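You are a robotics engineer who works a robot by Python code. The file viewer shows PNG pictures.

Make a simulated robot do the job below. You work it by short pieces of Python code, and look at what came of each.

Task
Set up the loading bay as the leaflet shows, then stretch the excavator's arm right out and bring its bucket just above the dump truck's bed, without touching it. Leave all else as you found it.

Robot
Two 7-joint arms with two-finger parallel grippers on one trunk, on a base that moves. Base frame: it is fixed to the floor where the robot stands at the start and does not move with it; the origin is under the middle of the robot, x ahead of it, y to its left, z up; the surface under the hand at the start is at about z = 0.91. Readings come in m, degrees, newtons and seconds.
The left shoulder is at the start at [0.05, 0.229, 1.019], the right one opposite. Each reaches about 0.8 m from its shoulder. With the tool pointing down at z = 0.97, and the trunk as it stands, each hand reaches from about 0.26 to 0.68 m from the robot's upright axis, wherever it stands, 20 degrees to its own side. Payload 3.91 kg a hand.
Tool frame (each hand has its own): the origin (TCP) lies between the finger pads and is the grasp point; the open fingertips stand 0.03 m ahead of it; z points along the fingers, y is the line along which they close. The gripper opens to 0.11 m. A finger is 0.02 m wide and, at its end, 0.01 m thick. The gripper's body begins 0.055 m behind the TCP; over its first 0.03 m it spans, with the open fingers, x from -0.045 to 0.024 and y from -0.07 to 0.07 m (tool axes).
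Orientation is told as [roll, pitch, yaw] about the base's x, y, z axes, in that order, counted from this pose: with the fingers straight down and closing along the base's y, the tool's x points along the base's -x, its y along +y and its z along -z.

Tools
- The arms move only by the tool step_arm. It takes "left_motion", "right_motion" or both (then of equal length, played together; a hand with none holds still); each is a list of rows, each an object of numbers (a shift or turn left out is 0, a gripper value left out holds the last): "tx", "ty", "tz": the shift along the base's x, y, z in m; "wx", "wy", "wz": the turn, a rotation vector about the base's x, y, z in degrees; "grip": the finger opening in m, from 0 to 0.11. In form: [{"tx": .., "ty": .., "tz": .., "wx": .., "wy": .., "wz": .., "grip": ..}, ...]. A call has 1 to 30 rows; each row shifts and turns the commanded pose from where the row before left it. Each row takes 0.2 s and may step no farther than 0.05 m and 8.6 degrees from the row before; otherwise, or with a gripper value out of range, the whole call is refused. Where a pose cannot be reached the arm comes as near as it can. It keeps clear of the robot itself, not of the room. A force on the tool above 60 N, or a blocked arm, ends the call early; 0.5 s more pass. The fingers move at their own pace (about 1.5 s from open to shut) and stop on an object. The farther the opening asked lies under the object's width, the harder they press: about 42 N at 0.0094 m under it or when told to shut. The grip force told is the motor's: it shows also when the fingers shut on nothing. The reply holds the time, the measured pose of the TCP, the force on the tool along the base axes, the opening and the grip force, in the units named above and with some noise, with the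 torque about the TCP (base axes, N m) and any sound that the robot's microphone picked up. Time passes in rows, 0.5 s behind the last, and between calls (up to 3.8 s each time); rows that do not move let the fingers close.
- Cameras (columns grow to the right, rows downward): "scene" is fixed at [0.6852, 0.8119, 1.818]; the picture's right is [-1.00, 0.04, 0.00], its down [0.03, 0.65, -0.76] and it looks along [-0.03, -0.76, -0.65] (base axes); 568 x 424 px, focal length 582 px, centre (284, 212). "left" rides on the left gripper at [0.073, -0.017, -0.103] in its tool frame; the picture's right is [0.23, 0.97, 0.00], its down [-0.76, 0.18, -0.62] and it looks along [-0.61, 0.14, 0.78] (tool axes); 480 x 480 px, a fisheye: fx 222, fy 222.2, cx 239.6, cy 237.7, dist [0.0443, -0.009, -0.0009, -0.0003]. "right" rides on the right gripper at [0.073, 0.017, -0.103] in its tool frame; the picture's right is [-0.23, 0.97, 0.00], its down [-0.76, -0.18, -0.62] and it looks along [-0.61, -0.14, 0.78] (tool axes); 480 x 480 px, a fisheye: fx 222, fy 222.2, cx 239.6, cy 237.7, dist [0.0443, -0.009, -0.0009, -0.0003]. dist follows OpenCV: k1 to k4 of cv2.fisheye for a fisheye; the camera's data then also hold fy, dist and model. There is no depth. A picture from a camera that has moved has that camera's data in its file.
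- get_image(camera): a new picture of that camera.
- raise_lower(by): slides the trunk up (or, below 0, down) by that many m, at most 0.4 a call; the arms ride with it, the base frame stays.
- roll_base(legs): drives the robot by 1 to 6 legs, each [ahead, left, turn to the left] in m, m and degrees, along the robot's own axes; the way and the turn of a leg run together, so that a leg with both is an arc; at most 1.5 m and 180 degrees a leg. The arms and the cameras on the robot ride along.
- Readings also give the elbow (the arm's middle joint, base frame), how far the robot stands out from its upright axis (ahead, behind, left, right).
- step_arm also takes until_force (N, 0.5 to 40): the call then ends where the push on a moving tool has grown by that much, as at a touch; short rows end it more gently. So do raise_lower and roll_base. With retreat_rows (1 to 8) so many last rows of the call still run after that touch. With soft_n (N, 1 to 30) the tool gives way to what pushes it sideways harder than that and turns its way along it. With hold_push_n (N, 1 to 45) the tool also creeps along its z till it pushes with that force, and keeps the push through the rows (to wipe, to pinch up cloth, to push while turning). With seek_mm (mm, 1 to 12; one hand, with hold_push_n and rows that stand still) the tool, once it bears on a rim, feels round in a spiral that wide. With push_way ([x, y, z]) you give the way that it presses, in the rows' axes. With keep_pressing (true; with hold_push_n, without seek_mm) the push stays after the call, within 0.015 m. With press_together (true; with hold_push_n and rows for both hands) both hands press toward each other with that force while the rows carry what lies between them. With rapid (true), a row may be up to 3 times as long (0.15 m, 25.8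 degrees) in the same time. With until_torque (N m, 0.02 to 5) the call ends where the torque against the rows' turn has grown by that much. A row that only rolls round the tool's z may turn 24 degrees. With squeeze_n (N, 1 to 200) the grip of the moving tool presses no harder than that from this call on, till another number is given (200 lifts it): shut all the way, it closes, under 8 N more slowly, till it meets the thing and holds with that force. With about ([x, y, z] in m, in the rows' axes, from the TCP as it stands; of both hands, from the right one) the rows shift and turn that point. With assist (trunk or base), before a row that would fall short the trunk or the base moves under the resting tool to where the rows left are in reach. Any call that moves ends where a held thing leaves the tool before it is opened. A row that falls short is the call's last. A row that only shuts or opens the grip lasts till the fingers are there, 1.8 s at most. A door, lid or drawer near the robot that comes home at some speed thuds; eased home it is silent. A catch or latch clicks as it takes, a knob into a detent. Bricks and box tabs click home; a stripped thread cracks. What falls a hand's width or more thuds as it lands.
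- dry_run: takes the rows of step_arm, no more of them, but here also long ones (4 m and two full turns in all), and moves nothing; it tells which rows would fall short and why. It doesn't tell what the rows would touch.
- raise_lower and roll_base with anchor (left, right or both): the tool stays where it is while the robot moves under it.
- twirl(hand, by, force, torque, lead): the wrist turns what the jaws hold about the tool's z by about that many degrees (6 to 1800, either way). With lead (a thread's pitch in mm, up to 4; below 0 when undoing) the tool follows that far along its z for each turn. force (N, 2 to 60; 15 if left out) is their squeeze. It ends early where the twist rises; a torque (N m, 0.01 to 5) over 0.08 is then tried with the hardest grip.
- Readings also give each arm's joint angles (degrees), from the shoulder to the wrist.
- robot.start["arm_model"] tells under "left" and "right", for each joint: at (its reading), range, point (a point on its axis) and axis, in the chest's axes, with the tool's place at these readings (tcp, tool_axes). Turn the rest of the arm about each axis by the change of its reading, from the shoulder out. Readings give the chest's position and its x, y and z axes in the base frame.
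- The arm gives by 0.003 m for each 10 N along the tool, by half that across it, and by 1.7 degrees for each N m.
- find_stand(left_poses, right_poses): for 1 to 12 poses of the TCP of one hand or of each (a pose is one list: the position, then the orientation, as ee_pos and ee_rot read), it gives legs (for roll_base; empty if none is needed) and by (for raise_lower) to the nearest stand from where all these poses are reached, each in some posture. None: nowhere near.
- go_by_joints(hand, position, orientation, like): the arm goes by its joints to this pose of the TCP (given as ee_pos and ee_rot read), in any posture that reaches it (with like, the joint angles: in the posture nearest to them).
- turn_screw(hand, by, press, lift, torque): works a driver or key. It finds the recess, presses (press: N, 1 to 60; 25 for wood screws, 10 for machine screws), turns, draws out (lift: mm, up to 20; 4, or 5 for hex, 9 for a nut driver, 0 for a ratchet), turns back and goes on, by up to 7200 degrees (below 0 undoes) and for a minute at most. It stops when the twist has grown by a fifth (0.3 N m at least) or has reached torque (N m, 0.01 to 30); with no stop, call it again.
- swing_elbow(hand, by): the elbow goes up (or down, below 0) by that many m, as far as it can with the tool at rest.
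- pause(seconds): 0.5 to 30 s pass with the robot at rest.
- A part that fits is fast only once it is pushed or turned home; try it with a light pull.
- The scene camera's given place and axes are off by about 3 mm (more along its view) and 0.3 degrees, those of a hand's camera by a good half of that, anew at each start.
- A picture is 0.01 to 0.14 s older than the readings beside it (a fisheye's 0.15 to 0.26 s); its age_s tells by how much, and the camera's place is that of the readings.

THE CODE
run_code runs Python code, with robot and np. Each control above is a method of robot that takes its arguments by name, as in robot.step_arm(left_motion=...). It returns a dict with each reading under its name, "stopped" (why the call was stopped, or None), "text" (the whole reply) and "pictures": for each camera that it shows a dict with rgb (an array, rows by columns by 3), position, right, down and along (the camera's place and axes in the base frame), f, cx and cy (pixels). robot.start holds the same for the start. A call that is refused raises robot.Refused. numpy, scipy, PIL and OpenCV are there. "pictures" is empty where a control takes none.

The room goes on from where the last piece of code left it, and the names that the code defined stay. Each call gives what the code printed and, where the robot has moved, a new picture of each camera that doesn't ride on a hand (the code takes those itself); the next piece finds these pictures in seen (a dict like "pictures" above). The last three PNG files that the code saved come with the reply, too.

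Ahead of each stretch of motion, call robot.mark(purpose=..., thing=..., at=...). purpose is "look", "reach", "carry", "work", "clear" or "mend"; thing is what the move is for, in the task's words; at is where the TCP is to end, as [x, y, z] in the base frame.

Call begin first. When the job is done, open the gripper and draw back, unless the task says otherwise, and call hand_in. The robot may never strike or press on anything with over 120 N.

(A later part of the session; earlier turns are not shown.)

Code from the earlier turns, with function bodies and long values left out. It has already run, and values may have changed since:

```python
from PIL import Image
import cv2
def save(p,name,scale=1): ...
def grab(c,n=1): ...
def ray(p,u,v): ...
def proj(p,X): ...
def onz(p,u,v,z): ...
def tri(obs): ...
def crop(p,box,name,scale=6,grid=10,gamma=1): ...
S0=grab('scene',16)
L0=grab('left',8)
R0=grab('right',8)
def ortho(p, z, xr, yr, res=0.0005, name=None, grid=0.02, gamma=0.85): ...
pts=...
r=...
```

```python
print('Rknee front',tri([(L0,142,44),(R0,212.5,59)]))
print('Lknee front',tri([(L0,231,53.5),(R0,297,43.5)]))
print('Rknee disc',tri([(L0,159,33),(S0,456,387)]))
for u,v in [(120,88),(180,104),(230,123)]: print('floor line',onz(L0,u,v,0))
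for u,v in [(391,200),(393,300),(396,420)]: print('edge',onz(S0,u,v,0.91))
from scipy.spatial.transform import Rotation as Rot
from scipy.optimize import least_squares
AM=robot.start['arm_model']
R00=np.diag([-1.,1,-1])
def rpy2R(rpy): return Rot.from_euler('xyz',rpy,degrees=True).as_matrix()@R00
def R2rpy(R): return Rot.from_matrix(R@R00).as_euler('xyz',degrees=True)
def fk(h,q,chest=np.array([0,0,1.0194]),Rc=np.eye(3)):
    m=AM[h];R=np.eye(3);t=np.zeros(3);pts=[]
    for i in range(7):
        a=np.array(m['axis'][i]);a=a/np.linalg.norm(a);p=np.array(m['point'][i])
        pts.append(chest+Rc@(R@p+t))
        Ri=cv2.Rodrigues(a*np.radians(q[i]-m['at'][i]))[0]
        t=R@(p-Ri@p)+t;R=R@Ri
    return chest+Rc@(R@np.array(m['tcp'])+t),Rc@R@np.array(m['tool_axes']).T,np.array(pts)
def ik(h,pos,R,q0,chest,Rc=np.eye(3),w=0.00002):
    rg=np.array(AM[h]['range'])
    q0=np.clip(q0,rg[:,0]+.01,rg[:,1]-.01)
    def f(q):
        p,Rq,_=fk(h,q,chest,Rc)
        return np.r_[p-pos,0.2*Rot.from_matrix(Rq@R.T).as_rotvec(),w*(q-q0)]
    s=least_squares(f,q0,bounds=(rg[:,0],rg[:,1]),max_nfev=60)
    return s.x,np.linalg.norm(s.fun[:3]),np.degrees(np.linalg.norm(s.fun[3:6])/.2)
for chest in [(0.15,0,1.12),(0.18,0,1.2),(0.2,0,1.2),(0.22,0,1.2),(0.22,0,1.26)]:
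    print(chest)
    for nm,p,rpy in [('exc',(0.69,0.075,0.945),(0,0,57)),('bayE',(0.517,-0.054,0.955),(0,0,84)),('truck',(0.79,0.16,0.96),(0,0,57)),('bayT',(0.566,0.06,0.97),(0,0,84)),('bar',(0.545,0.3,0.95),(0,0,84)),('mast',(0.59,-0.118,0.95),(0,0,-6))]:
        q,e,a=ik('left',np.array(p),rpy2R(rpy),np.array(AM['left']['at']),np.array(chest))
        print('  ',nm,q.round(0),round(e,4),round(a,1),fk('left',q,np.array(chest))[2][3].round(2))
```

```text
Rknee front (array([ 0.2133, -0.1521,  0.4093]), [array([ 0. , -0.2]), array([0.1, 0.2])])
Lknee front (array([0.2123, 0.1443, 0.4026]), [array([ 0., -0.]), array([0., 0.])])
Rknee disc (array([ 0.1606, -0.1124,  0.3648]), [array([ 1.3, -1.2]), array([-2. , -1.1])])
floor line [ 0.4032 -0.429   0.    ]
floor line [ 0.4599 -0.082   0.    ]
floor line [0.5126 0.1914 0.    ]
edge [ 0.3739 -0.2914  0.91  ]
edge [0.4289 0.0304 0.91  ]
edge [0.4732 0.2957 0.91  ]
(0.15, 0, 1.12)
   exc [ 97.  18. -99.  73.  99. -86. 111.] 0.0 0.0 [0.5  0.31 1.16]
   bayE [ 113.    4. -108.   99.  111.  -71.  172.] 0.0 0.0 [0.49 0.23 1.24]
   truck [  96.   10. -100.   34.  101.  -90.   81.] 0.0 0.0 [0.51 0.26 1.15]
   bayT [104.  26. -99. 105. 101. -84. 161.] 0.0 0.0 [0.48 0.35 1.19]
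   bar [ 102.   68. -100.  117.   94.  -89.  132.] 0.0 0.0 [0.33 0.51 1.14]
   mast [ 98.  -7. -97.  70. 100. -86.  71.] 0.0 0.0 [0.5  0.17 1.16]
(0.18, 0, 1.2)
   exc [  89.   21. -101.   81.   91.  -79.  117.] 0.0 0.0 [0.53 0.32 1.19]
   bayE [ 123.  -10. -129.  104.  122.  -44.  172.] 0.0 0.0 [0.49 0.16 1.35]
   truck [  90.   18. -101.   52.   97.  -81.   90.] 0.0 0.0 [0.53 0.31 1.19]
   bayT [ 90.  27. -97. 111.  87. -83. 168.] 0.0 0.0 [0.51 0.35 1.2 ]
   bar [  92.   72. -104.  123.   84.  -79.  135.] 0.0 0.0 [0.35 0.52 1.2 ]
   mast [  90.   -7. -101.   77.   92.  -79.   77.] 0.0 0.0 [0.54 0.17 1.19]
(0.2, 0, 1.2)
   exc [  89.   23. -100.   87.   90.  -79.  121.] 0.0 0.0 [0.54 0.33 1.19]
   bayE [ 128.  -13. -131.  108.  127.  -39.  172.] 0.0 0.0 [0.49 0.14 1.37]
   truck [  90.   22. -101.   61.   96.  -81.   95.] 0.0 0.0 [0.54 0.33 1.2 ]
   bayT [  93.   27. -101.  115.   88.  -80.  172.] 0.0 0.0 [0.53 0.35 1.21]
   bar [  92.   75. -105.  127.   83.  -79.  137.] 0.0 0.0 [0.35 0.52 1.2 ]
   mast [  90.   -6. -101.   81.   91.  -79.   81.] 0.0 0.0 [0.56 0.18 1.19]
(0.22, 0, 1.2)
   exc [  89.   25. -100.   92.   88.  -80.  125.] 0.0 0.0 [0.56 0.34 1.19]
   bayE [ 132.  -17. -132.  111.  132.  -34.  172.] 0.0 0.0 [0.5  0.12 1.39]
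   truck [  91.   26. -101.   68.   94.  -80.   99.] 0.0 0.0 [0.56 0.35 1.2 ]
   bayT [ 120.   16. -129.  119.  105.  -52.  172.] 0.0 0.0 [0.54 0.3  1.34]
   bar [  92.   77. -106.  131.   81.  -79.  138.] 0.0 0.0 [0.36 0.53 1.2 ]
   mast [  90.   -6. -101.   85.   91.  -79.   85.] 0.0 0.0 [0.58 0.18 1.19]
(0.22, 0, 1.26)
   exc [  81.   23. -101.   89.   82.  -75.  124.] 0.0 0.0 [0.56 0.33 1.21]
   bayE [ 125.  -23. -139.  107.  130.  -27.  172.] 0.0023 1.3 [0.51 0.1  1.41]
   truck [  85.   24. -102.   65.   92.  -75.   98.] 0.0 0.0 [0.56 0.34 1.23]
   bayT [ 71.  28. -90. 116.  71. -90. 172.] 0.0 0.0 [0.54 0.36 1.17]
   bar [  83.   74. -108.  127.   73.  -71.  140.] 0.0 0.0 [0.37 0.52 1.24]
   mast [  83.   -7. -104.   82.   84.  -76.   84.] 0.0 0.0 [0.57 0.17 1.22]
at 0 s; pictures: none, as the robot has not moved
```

```python
ST={'r':robot.start}
LOG=[]
def show(r,hs=('left','right')):
    ST['r']=r;LOG.append(r)
    print('t',r['clock'],'stopped:',r['stopped'],'chest',r['chest position'])
    for h in hs: print(' ',h,r[h+'_ee_pos'],r[h+'_ee_rot'],'F',r[h+'_force'],'M',r[h+'_moment'],'gap',r[h+'_finger_gap'],r[h+'_grip_force'],'q',r[h+'_joint angles'])
    known=('clock','left_','right_','trunk travel','robot x','stands out','chest')
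    for l in r['text'].splitlines():
        if not l.startswith(known): print('  >>',l)
for p,h in((L0,'left'),(R0,'right')):
    p['cam']=h;p['tcp']=np.array(robot.start[h+'_ee_pos']);p['rpy']=np.array(robot.start[h+'_ee_rot'])
S0['cam']='scene'
def snap(c,n=8):
    p=grab(c,n);p['cam']=c
    if c!='scene': p['tcp']=np.array(ST['r'][c+'_ee_pos']);p['rpy']=np.array(ST['r'][c+'_ee_rot']);p['gap']=ST['r'][c+'_finger_gap']
    return p
robot.mark(purpose='reach',thing='excavator',at=[0.556,0.2125,1.23])
show(robot.raise_lower(by=0.14))
r=robot.roll_base(legs=[[0.17,0,0]]);show(r);print(r['text'])
L1=snap('left');R1=snap('right')
save(L1,'l.png',2);save(R1,'r.png',2)
```

```text
t 2.3 stopped: None chest [-0.0006, 0.0001, 1.1595]
  left [0.3856, 0.2135, 1.2308] [0.1, 0.0, 0.1] F [0.1, -0.1, 0.8] M [0.0, -0.02, -0.01] gap 0.1102 0.0 q [122.6, 46.1, -83.0, 99.1, 119.5, -115.0, 61.2]
  right [0.403, -0.1042, 1.2936] [0.0, -0.1, -0.1] F [-0.7, -0.9, 0.2] M [0.01, 0.01, 0.0] gap 0.1099 0.0 q [129.7, 24.0, -85.5, 79.0, -55.6, 115.1, -115.5]
t 9.7 stopped: stopped in leg 1: the robot was blocked (base on something outside, ahead, 0.15 m up); the commanded pose is now the measured one chest [0.1389, -0.0003, 1.1588]
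  left [0.5261, 0.2119, 1.2314] [0.0, -0.1, -0.1] F [0.6, -0.1, 0.2] M [0.02, -0.04, -0.01] gap 0.1102 0.1 q [122.7, 46.1, -83.0, 99.0, 119.6, -115.1, 61.2]
  right [0.5426, -0.104, 1.2941] [0.0, -0.1, -0.2] F [-0.1, -0.5, 1.1] M [-0.02, 0.03, -0.02] gap 0.1099 0.0 q [129.7, 23.9, -85.5, 78.9, -55.5, 115.1, -115.5]
  >> stops so far: 1
  >> stopped in leg 1: the robot was blocked (base on something outside, ahead, 0.15 m up); the commanded pose is now the measured one
clock: 9.7
left_ee_pos: [0.5261, 0.2119, 1.2314]
left_ee_rot: [0.0, -0.1, -0.1]
left_force: [0.6, -0.1, 0.2]
left_moment: [0.02, -0.04, -0.01]
left_finger_gap: 0.1102
left_grip_force: 0.1
left_joint angles: [122.7, 46.1, -83.0, 99.0, 119.6, -115.1, 61.2]
left_elbow: [0.3806, 0.4381, 1.2847]
right_ee_pos: [0.5426, -0.104, 1.2941]
right_ee_rot: [0.0, -0.1, -0.2]
right_force: [-0.1, -0.5, 1.1]
right_moment: [-0.02, 0.03, -0.02]
right_finger_gap: 0.1099
right_grip_force: 0.0
right_joint angles: [129.7, 23.9, -85.5, 78.9, -55.5, 115.1, -115.5]
right_elbow: [0.4115, -0.3396, 1.3458]
trunk travel left (down, up): [-0.379, 0.124]
robot x, y, heading: [0.1403, 0.0021, -0.0]
stands out: [0.449, 0.295, 0.504, 0.401]
chest position: [0.1389, -0.0003, 1.1588]
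chest axes: [[1.0, -0.0019, -0.0003], [0.0019, 1.0, 0.0], [0.0003, 0.0, 1.0]]
stops so far: 1
stopped in leg 1: the robot was blocked (base on something outside, ahead, 0.15 m up); the commanded pose is now the measured one
at 10 s; pictures: scene, l.png, r.png
```

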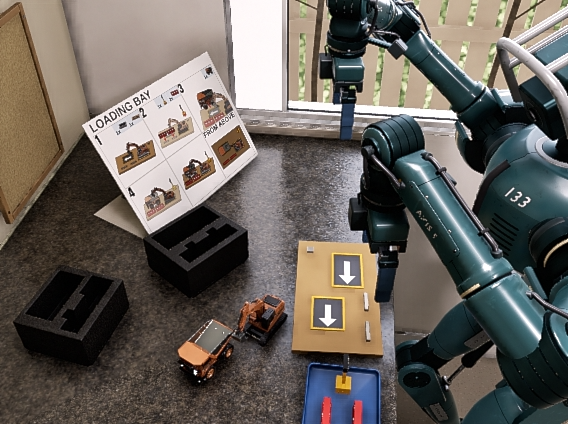

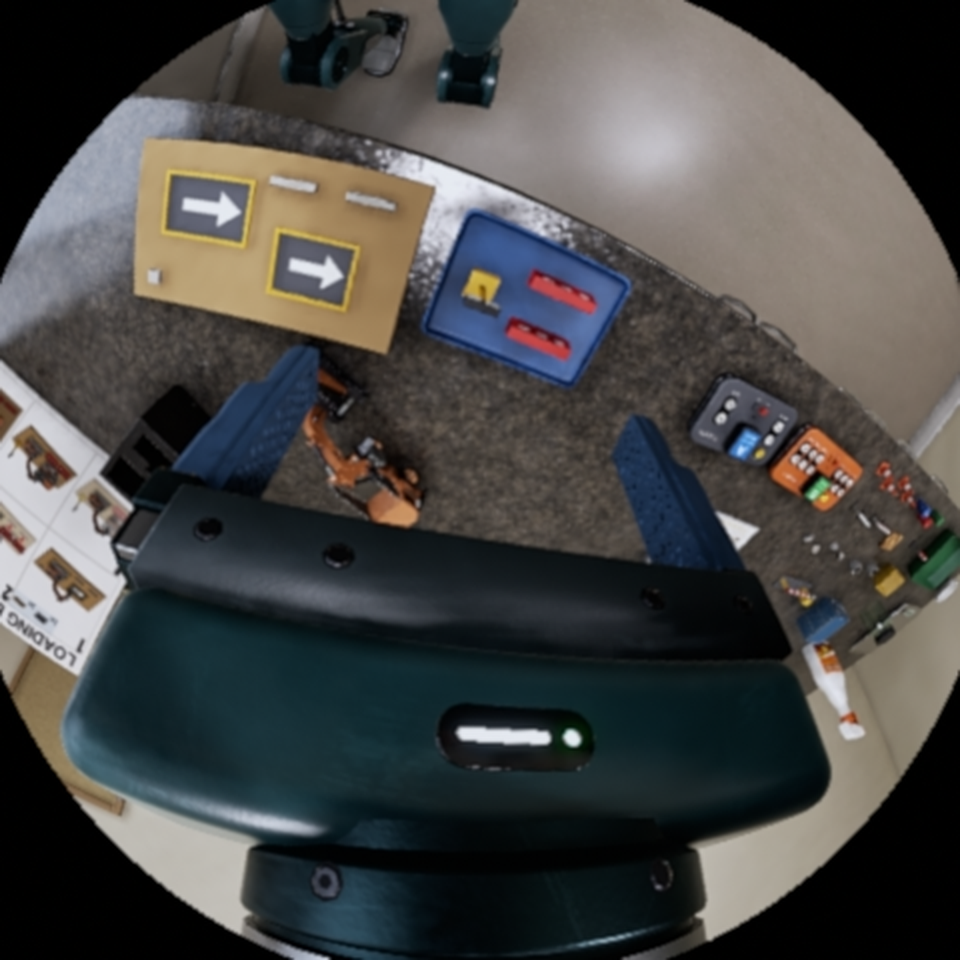

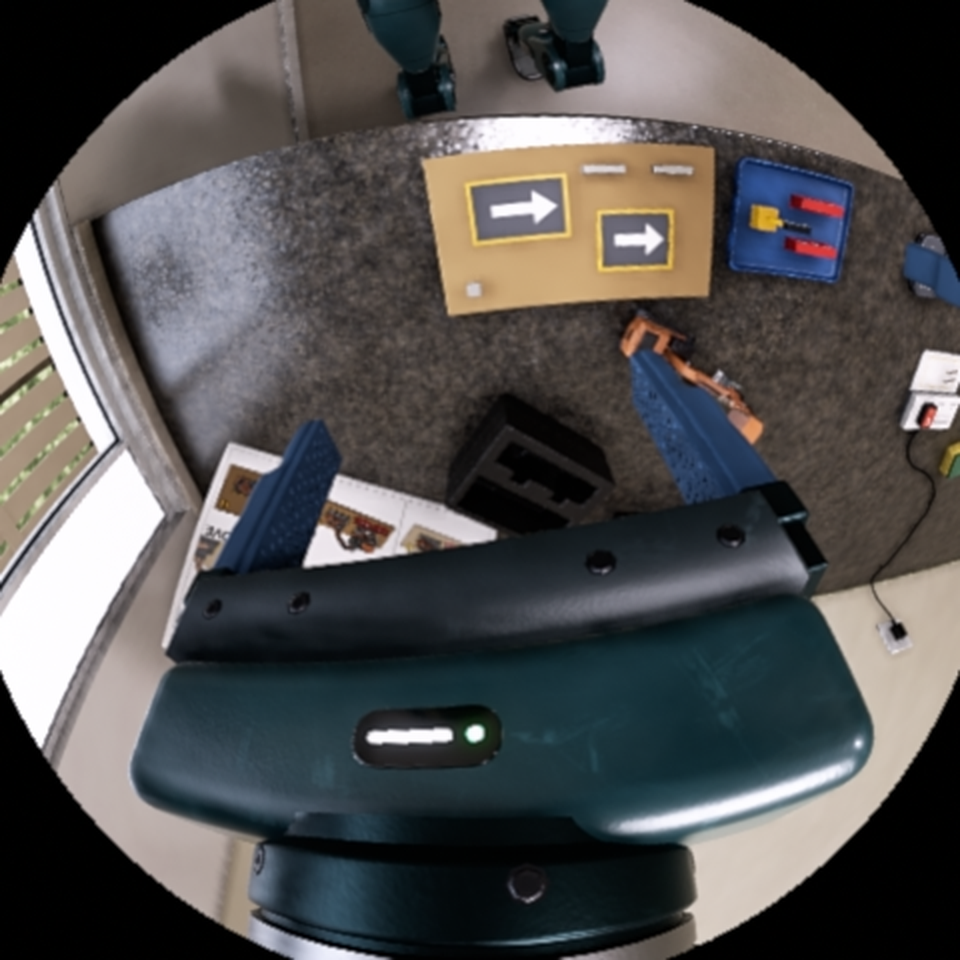

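```python
S1=snap('scene',8)
crop(L1,(130,160,230,275),'l.png',9,10,.75)
crop(R1,(295,140,395,235),'r.png',10,10,.75)
crop(L1,(0,175,100,345),'s.png',6,10,1)
print('TL',tri([(S0,82,125.5),(L1,39.5,337)]))
print('BR',tri([(S0,257.8,154),(R1,115,221.5)]))
K=np.array([[582.5,0,284],[0,582.5,212],[0,0,1]])
def f(x):
    o=np.array([x[0],x[1],0.912]);u=np.array([np.cos(x[2]),np.sin(x[2]),0]);n=np.array([u[1],-u[0],0]);v=n*np.sin(x[3])+np.array([0,0,np.cos(x[3])])
    c=[o,o+x[5]*v,o+x[4]*u+x[5]*v,o+x[4]*u]
    return c
def res(x):
    c=f(x);pp=proj(S0,np.array(c))
    d=np.array([149.5,234.5])-[82,125.5];d/=np.linalg.norm(d);e=pp[3]-[82,125.5]
    return np.r_[pp[0]-[257.8,154],pp[1]-[207,51],pp[2]-[82,125.5],d[0]*e[1]-d[1]*e[0]]
s=least_squares(res,[.7,-.5,.9,.5,.42,.3]);print(s.x,s.fun,np.array(f(s.x)))
LEAF=np.array(f(s.x))
```

```text
TL (array([ 1.0623, -0.251 ,  1.1691]), [array([ 0.1, -0.6]), array([ 0.4, -0.2])])
BR (array([ 0.7033, -0.5168,  0.9056]), [array([-0.9, -1.2]), array([ 0.5, -1.3])])
[ 0.7    -0.5021  0.9665  0.5169  0.4175  0.3001] [ 0.2713 -0.1376 -0.2917  0.0635  0.2951 -0.1101  0.3374] [[ 0.7    -0.5021  0.912 ]
 [ 0.822  -0.5864  1.1729]
 [ 1.0592 -0.2428  1.1729]
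 [ 0.9372 -0.1585  0.912 ]]
at 10 s; pictures: l.png, r.png, s.png
```

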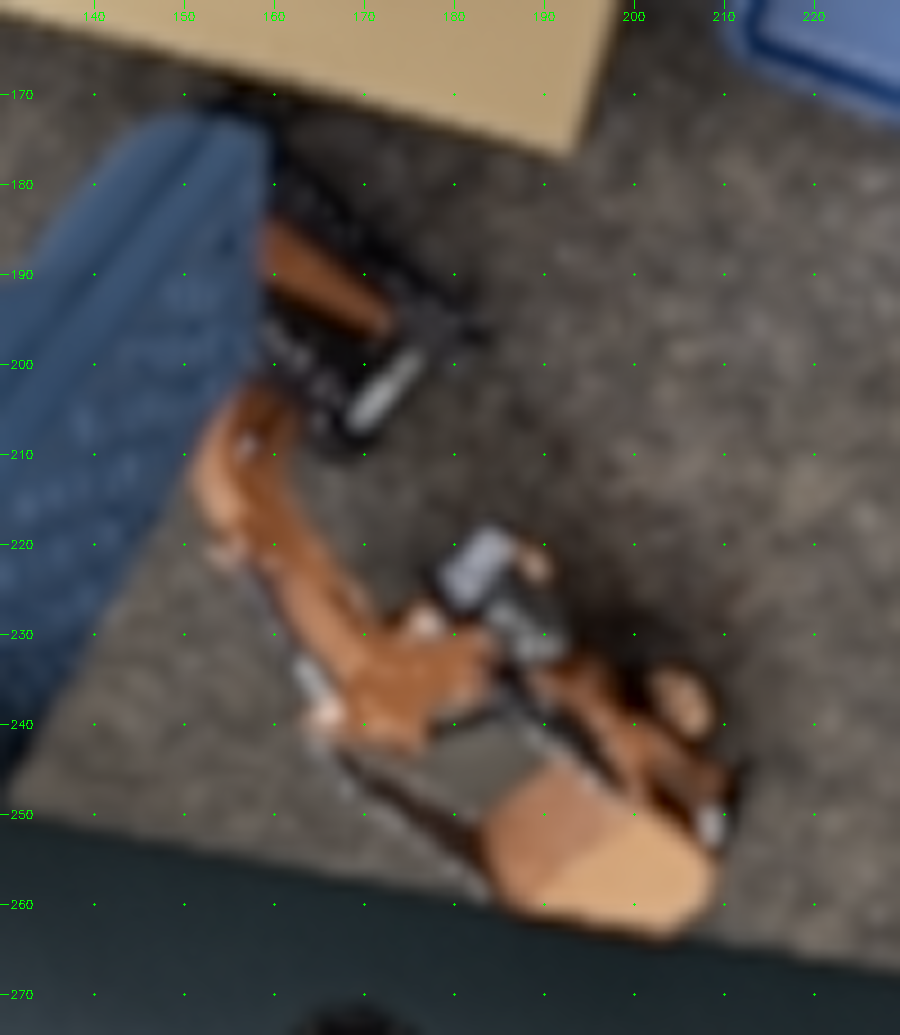

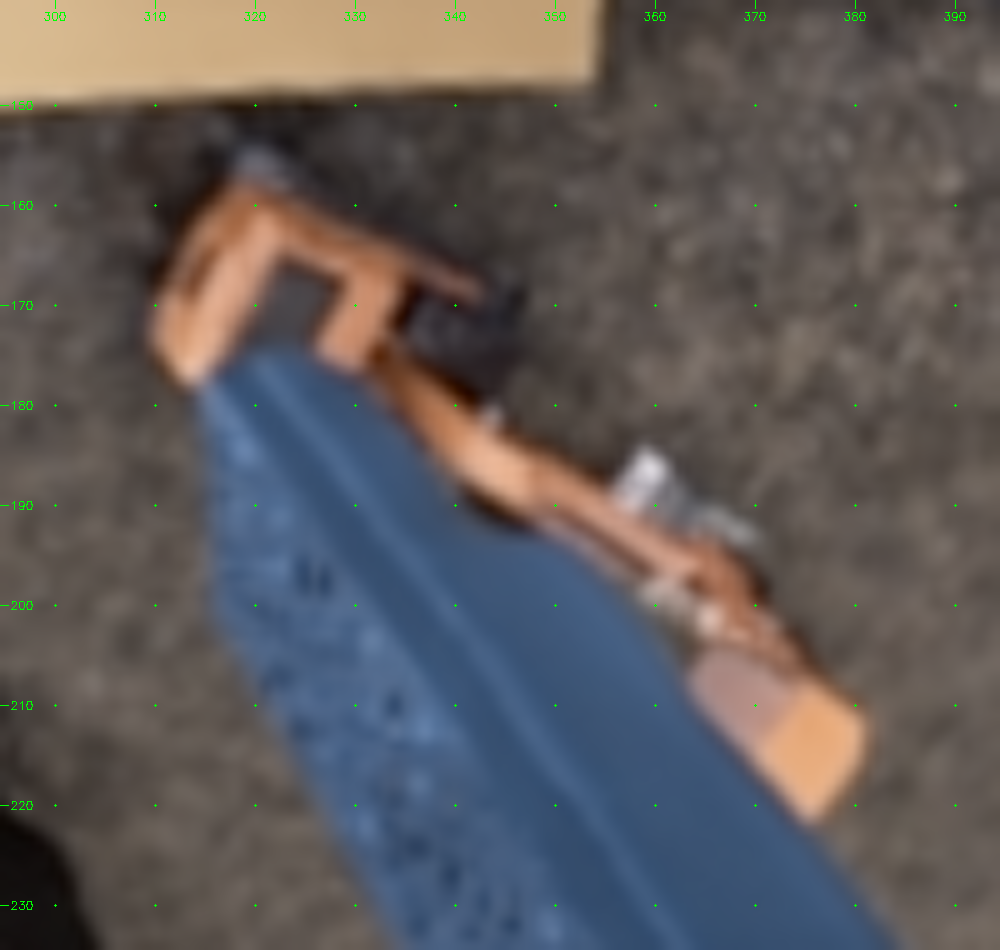

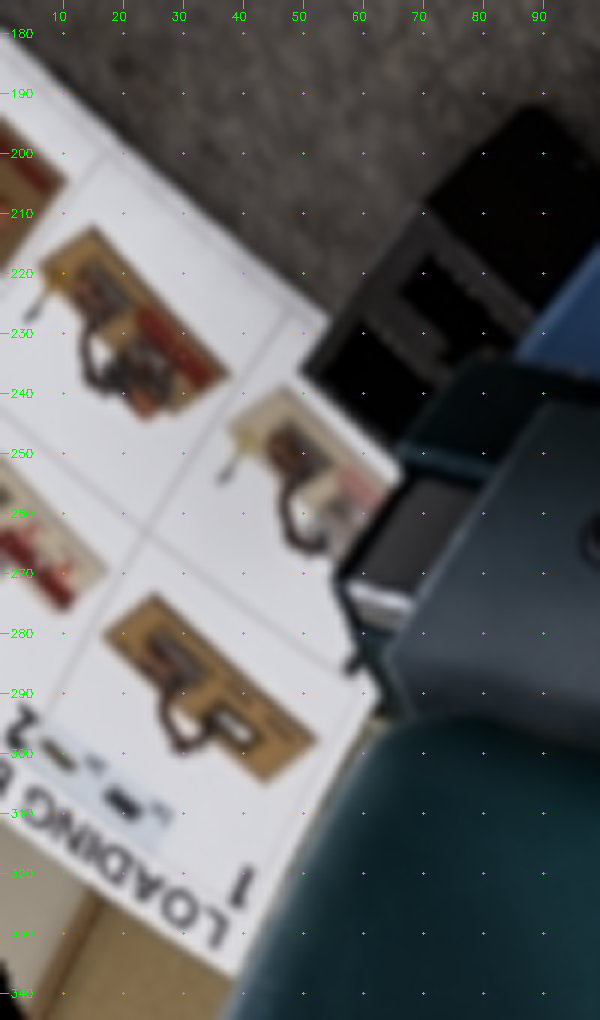

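```python
print('stick top',tri([(S0,246.5,302),(L1,165.5,238.5),(R1,360,198.5)]))
print('deck FL',tri([(S0,267,331),(L1,173,196),(R1,343,169)]))
print('engine FL',tri([(S0,274.7,306.3),(R1,328.5,167.5)]))
print('engine RL',tri([(S0,280.3,300),(R1,323,164.5)]))
print('truck canopy FL',tri([(S0,201.5,363.5),(L1,208.5,258),(R1,381.3,212.5)]))
from scipy.spatial.transform import Slerp
CMD={h:(np.array(ST['r'][h+'_ee_pos']),rpy2R(ST['r'][h+'_ee_rot'])) for h in('left','right')}
def meas(h): return np.array(ST['r'][h+'_ee_pos']),rpy2R(ST['r'][h+'_ee_rot'])
def asR(o): 
    o=np.asarray(o,float); return rpy2R(o) if o.ndim==1 else o
def dense(h,wps,blend=0.03,start=None):
    p,R=start or CMD[h];Ps=[p];Rs=[R]
    for w in wps:
        Ps.append(np.array(w[0],float));Rs.append(Rs[-1] if w[1] is None else asR(w[1]))
    Ps=np.array(Ps);rr=Rot.from_matrix(np.array(Rs))
    seg=[max(np.linalg.norm(Ps[i+1]-Ps[i]),np.degrees((rr[i+1]*rr[i].inv()).magnitude())*0.004,1e-6) for i in range(len(wps))]
    s=np.r_[0,np.cumsum(seg)];n=max(int(s[-1]/0.0005),20);ss=np.linspace(0,s[-1],n)
    P=np.stack([np.interp(ss,s,Ps[:,k]) for k in range(3)],1);Q=Slerp(s,rr)(np.clip(ss,0,s[-1])).as_quat()
    for i in range(1,n):
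        if Q[i]@Q[i-1]<0:Q[i]*=-1
    if len(wps)>1 and blend>0:
        k=int(blend/(ss[1]));P2=P.copy();Q2=Q.copy()
        for i in range(n):
            kk=min(k,i,n-1-i);P2[i]=P[i-kk:i+kk+1].mean(0);Q2[i]=Q[i-kk:i+kk+1].mean(0)
        P,Q=P2,Q2
    return P,Rot.from_quat(Q),s[-1]
def prof(n):
    v=np.ones(n)
    if n>=6: v[0]=v[-1]=.35;v[1]=v[-2]=.75
    elif n>=3: v[0]=v[-1]=.6
    return np.cumsum(v)/v.sum()
def torows(h,poses,start=None):
    p,R=start or CMD[h];rows=[]
    for p2,R2 in poses:
        d=p2-p;w=np.degrees(Rot.from_matrix(R2@R.T).as_rotvec())
        rows.append(dict(tx=float(d[0]),ty=float(d[1]),tz=float(d[2]),wx=float(w[0]),wy=float(w[1]),wz=float(w[2])));p,R=p2,R2
    return rows
def plan(step=0.03,blend=0.03,n=None,grip=None,**hands):
    D={h:dense(h,w,blend) for h,w in hands.items()}
    L=max(d[2] for d in D.values())
    if n is None:
        n=1
        while np.diff(np.r_[0,prof(n)]).max()*L>step: n+=1
    out={}
    for h,(P,Rr,_) in D.items():
        idx=np.round(prof(n)*(len(P)-1)).astype(int)
        poses=[(P[i],Rr[i].as_matrix()) for i in idx];rows=torows(h,poses)
        if grip and h in grip:
            g=grip[h]
            if np.isscalar(g): rows[0]['grip']=g
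            else: rows[g[1]]['grip']=g[0]
        out[h]=(rows,poses)
    return out
def dry(pl):
    r=robot.dry_run(**{h+'_motion':v[0] for h,v in pl.items()});print(len(list(pl.values())[0][0]),'rows;',r['text'])
def run(pl,**kw):
    r=robot.step_arm(**{h+'_motion':v[0] for h,v in pl.items()},**kw)
    show(r,list(pl))
    for h,v in pl.items():
        if r['stopped'] or kw.get('soft_n') or kw.get('hold_push_n'): CMD[h]=meas(h)
        else:
            CMD[h]=v[1][-1];m=meas(h);print('  err mm',((m[0]-CMD[h][0])*1000).round(1),'deg',np.degrees(Rot.from_matrix(m[1]@CMD[h][1].T).as_rotvec()).round(2))
    return r
pl=plan(left=[((0.63,0.135,1.12),(0,0,-62))],right=[((0.812,-0.366,1.115),(0,-45,-30))])
dry(pl)
```

```text
stick top (array([0.7242, 0.1153, 1.0172]), [array([-0.6, -0.3]), array([-0.1, -3.1]), array([1.2, 1.9])])
deck FL (array([0.6888, 0.1086, 0.9266]), [array([-0.5, -1.2]), array([ 1.3, -0.6]), array([-0.3,  0.1])])
engine FL (array([0.6714, 0.0665, 0.9446]), [array([0.1, 0.1]), array([-0. ,  0.1])])
engine RL (array([0.6605, 0.0531, 0.9475]), [array([-0.1, -0.1]), array([ 0. , -0.1])])
truck canopy FL (array([0.8046, 0.2059, 0.9685]), [array([-1.3, -1.6]), array([ 1. , -1.5]), array([0.3, 0.2])])
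16 rows; every row is in reach
at 10 s; pictures: scene
```

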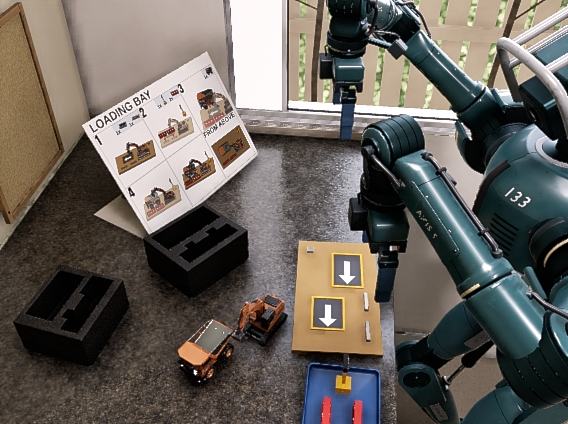

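```python
def mount(p):
    R=rpy2R(p['rpy']);return R.T@(p['position']-p['tcp']),R.T@np.stack([p['right'],p['down'],p['along']],1)
MT={'left':mount(L1),'right':mount(R1)}
def simcam(h,pos,o):
    R=asR(o);p=dict(L1 if h=='left' else R1);t,A=MT[h];A=R@A
    p.update(position=np.array(pos)+R@t,right=A[:,0],down=A[:,1],along=A[:,2]);return p
E=np.array([[0.724,0.115,1.015],[0.689,0.109,0.927],[0.66,0.053,0.947],[0.74,0.145,0.96],[0.70,0.03,0.91]])
print(proj(simcam('left',(0.66,0.115,1.085),(0,0,-70)),E))
robot.mark(purpose='look',thing='leaflet',at=[0.812,-0.366,1.115])
pl=plan(step=0.04,left=[((0.66,0.115,1.085),(0,0,-70))],right=[((0.812,-0.366,1.115),(0,-45,-30))])
run(pl)
L2=snap('left');R2=snap('right',12)
save(L2,'l.png',2);save(R2,'r.png',2)
def leafview(p,name,box=(0,1,0,1),W=1400):
    BR,TR,TL,BL=LEAF
    H=int(W*0.707*(box[3]-box[2])/(box[1]-box[0]))
    u=np.linspace(box[0],box[1],W);v=np.linspace(box[2],box[3],H)
    X=TL+u[None,:,None]*(TR-TL)+v[:,None,None]*(BL-TL)
    uv=proj(p,X).astype(np.float32);a=cv2.remap(p['rgbf'],uv[...,0],uv[...,1],cv2.INTER_LANCZOS4)
    Image.fromarray(np.clip(a,0,255).astype(np.uint8)).save(name)
leafview(R2,'leaf.png')
```

```text
[[297.1725 215.3164]
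 [256.9652 166.8966]
 [212.0344 196.7631]
 [313.9726 177.2717]
 [230.8474 209.7555]]
t 12.8 stopped: None chest [0.1374, -0.0002, 1.1589]
  left [0.659, 0.1144, 1.0846] [-0.2, 0.1, -70.2] F [-0.2, 0.2, -0.5] M [0.0, -0.02, 0.03] gap 0.1102 0.1 q [107.2, 25.2, -95.2, 78.5, 104.9, -95.4, -16.7]
  right [0.8108, -0.3648, 1.1177] [0.4, -44.7, -30.4] F [0.4, -0.7, -0.5] M [-0.02, 0.0, 0.03] gap 0.1099 0.1 q [115.3, 39.8, -116.5, 71.0, -108.8, 65.0, -113.6]
  >> left joints allow a turn about the tool's z of: [150.0, -210.0]
  >> right joints allow a turn about the tool's z of: [290.0, -60.0]
  >> stops so far: 1
  err mm [-1.  -0.6 -0.4] deg [ 0.03  0.22 -0.2 ]
  err mm [-1.2  1.2  2.7] deg [ 0.4   0.12 -0.12]
at 13 s; pictures: scene, l.png, r.png, leaf.png
```

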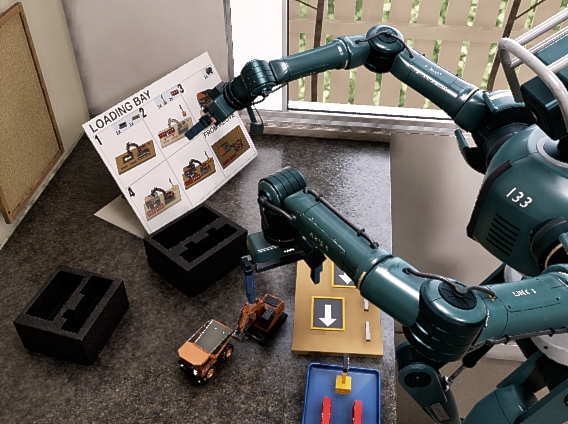

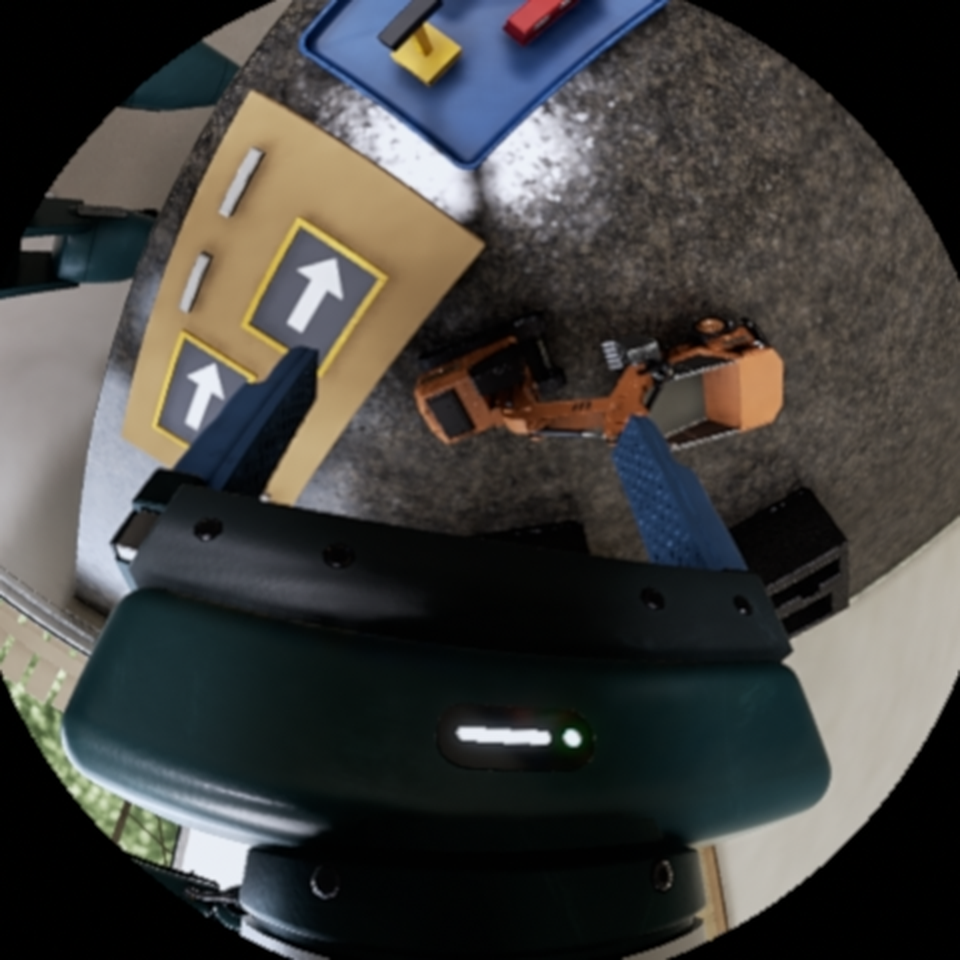

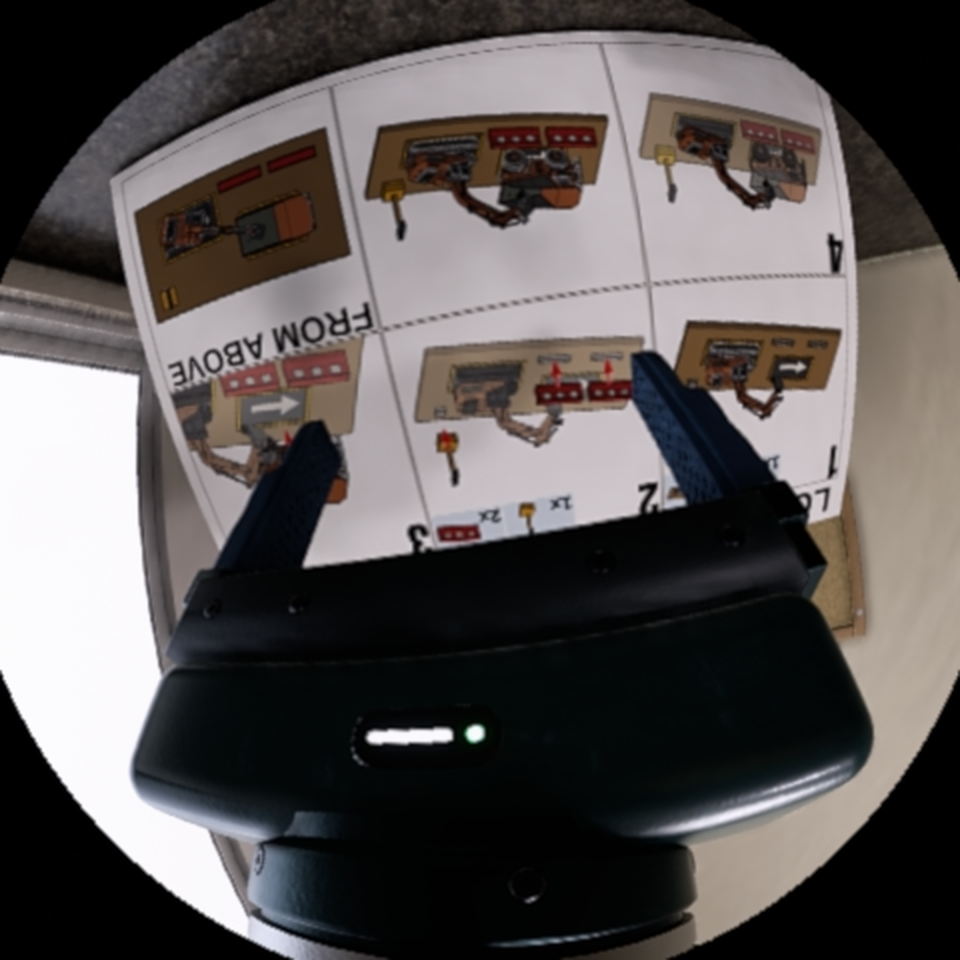

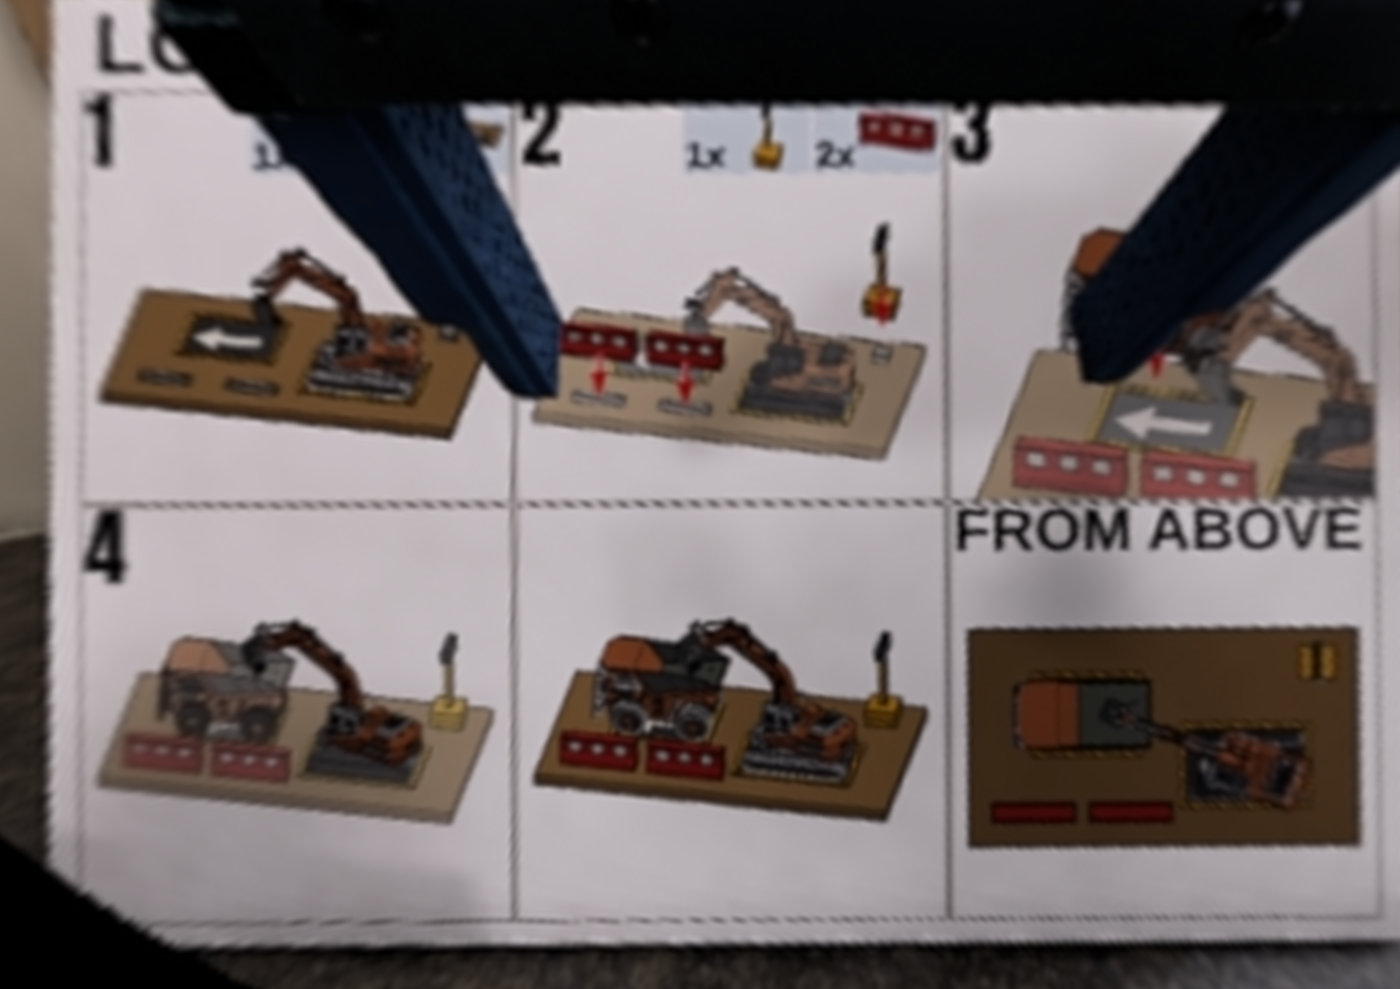

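```python
R2=snap('right',40)
def sharpen(p,s=1.0,it=12):
    q=dict(p);a=(p['rgbf']/255).clip(1e-3,1);e=a.copy()
    for _ in range(it):
        e=e*cv2.GaussianBlur(a/np.maximum(cv2.GaussianBlur(e,(0,0),s),1e-4),(0,0),s)
    q['rgbf']=e*255;return q
q=sharpen(R2,0.8);q['rgbf']=255*(q['rgbf']/215).clip(0,1)**0.7
leafview(q,'a.png',(0.37,0.68,0.58,0.88))
leafview(q,'b.png',(0.69,1.0,0.6,0.9))
leafview(q,'c.png',(0.05,0.70,0.2,0.86),1500)
```

```text
at 13 s; pictures: a.png, b.png, c.png
```

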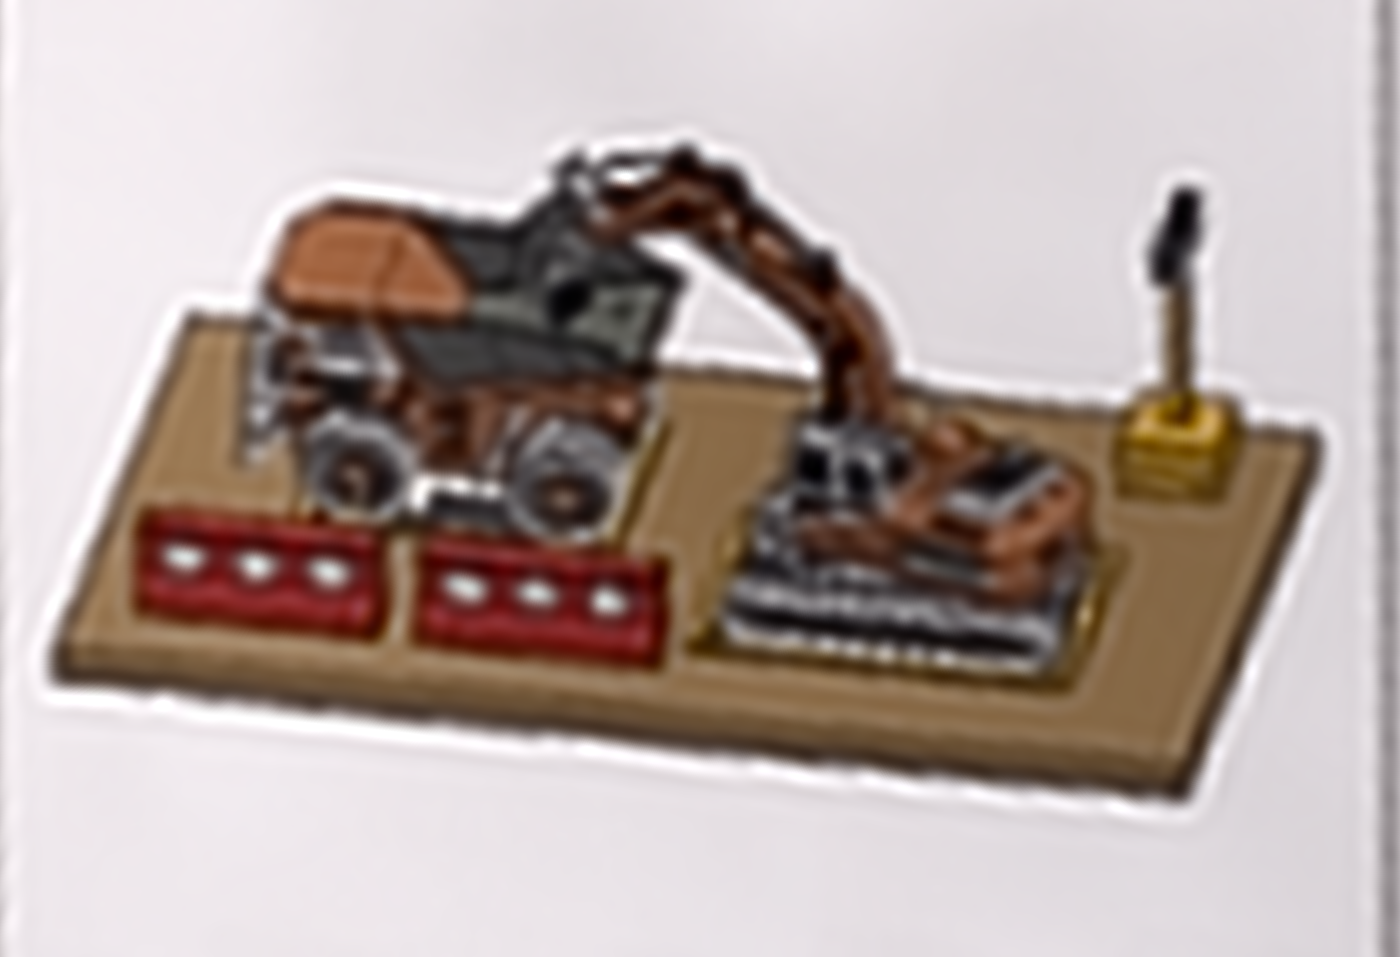

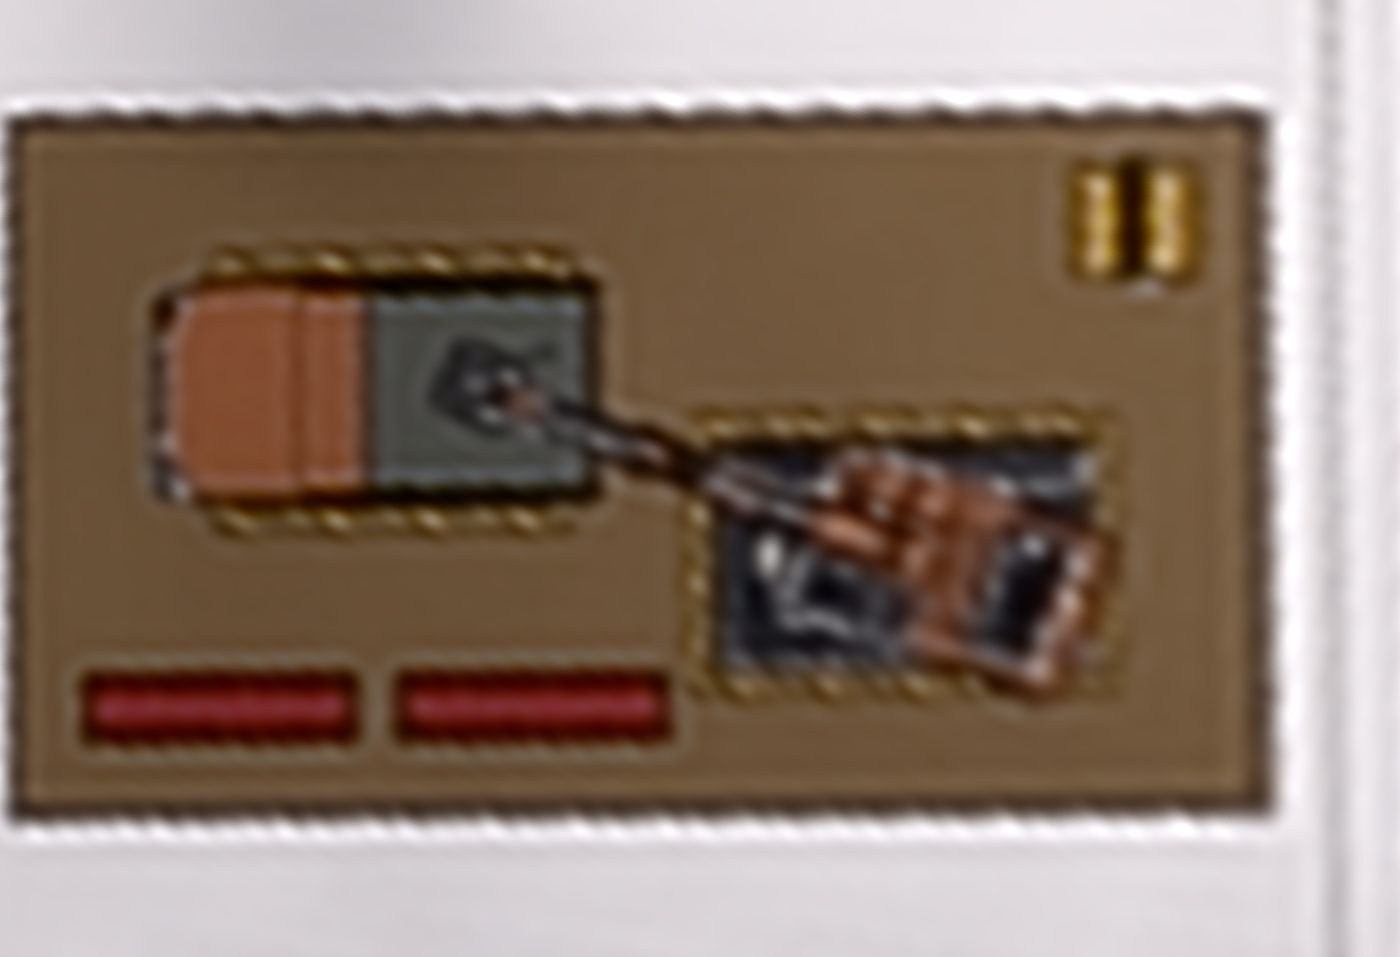

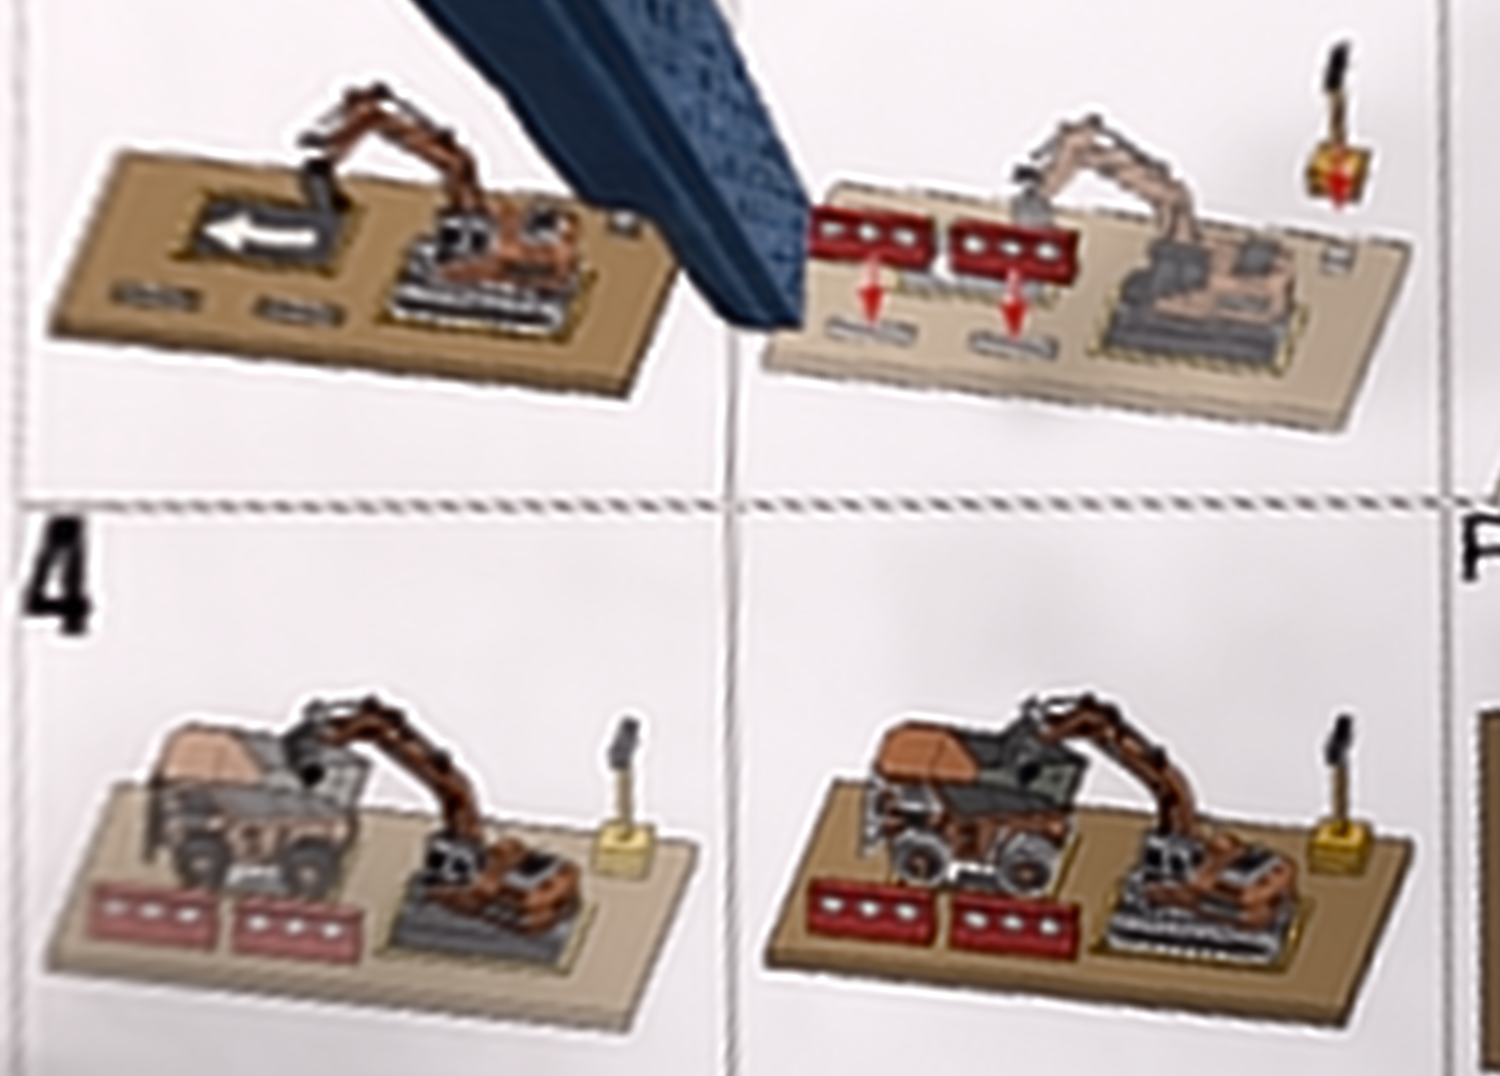

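```python
L2=snap('left',30);S2=snap('scene',8)
crop(sharpen(L2,0.8),(198,145,340,235),'a.png',10,10,.55)
crop(sharpen(L2,0.8),(290,145,400,235),'b.png',10,10,.6)
a=ortho(L1,0.92,(0.43,0.66),(-0.17,0.18),0.0004)
b=ortho(R1,0.92,(0.43,0.66),(-0.17,0.18),0.0004)
c=ortho(L2,0.92,(0.43,0.66),(-0.17,0.18),0.0004)
d=ortho(S0,0.92,(0.43,0.66),(-0.17,0.18),0.0004)
Image.fromarray(np.vstack([np.hstack([a,b]),np.hstack([c,d])])).save('c.png')
```

```text
at 13 s; pictures: a.png, b.png, c.png
```

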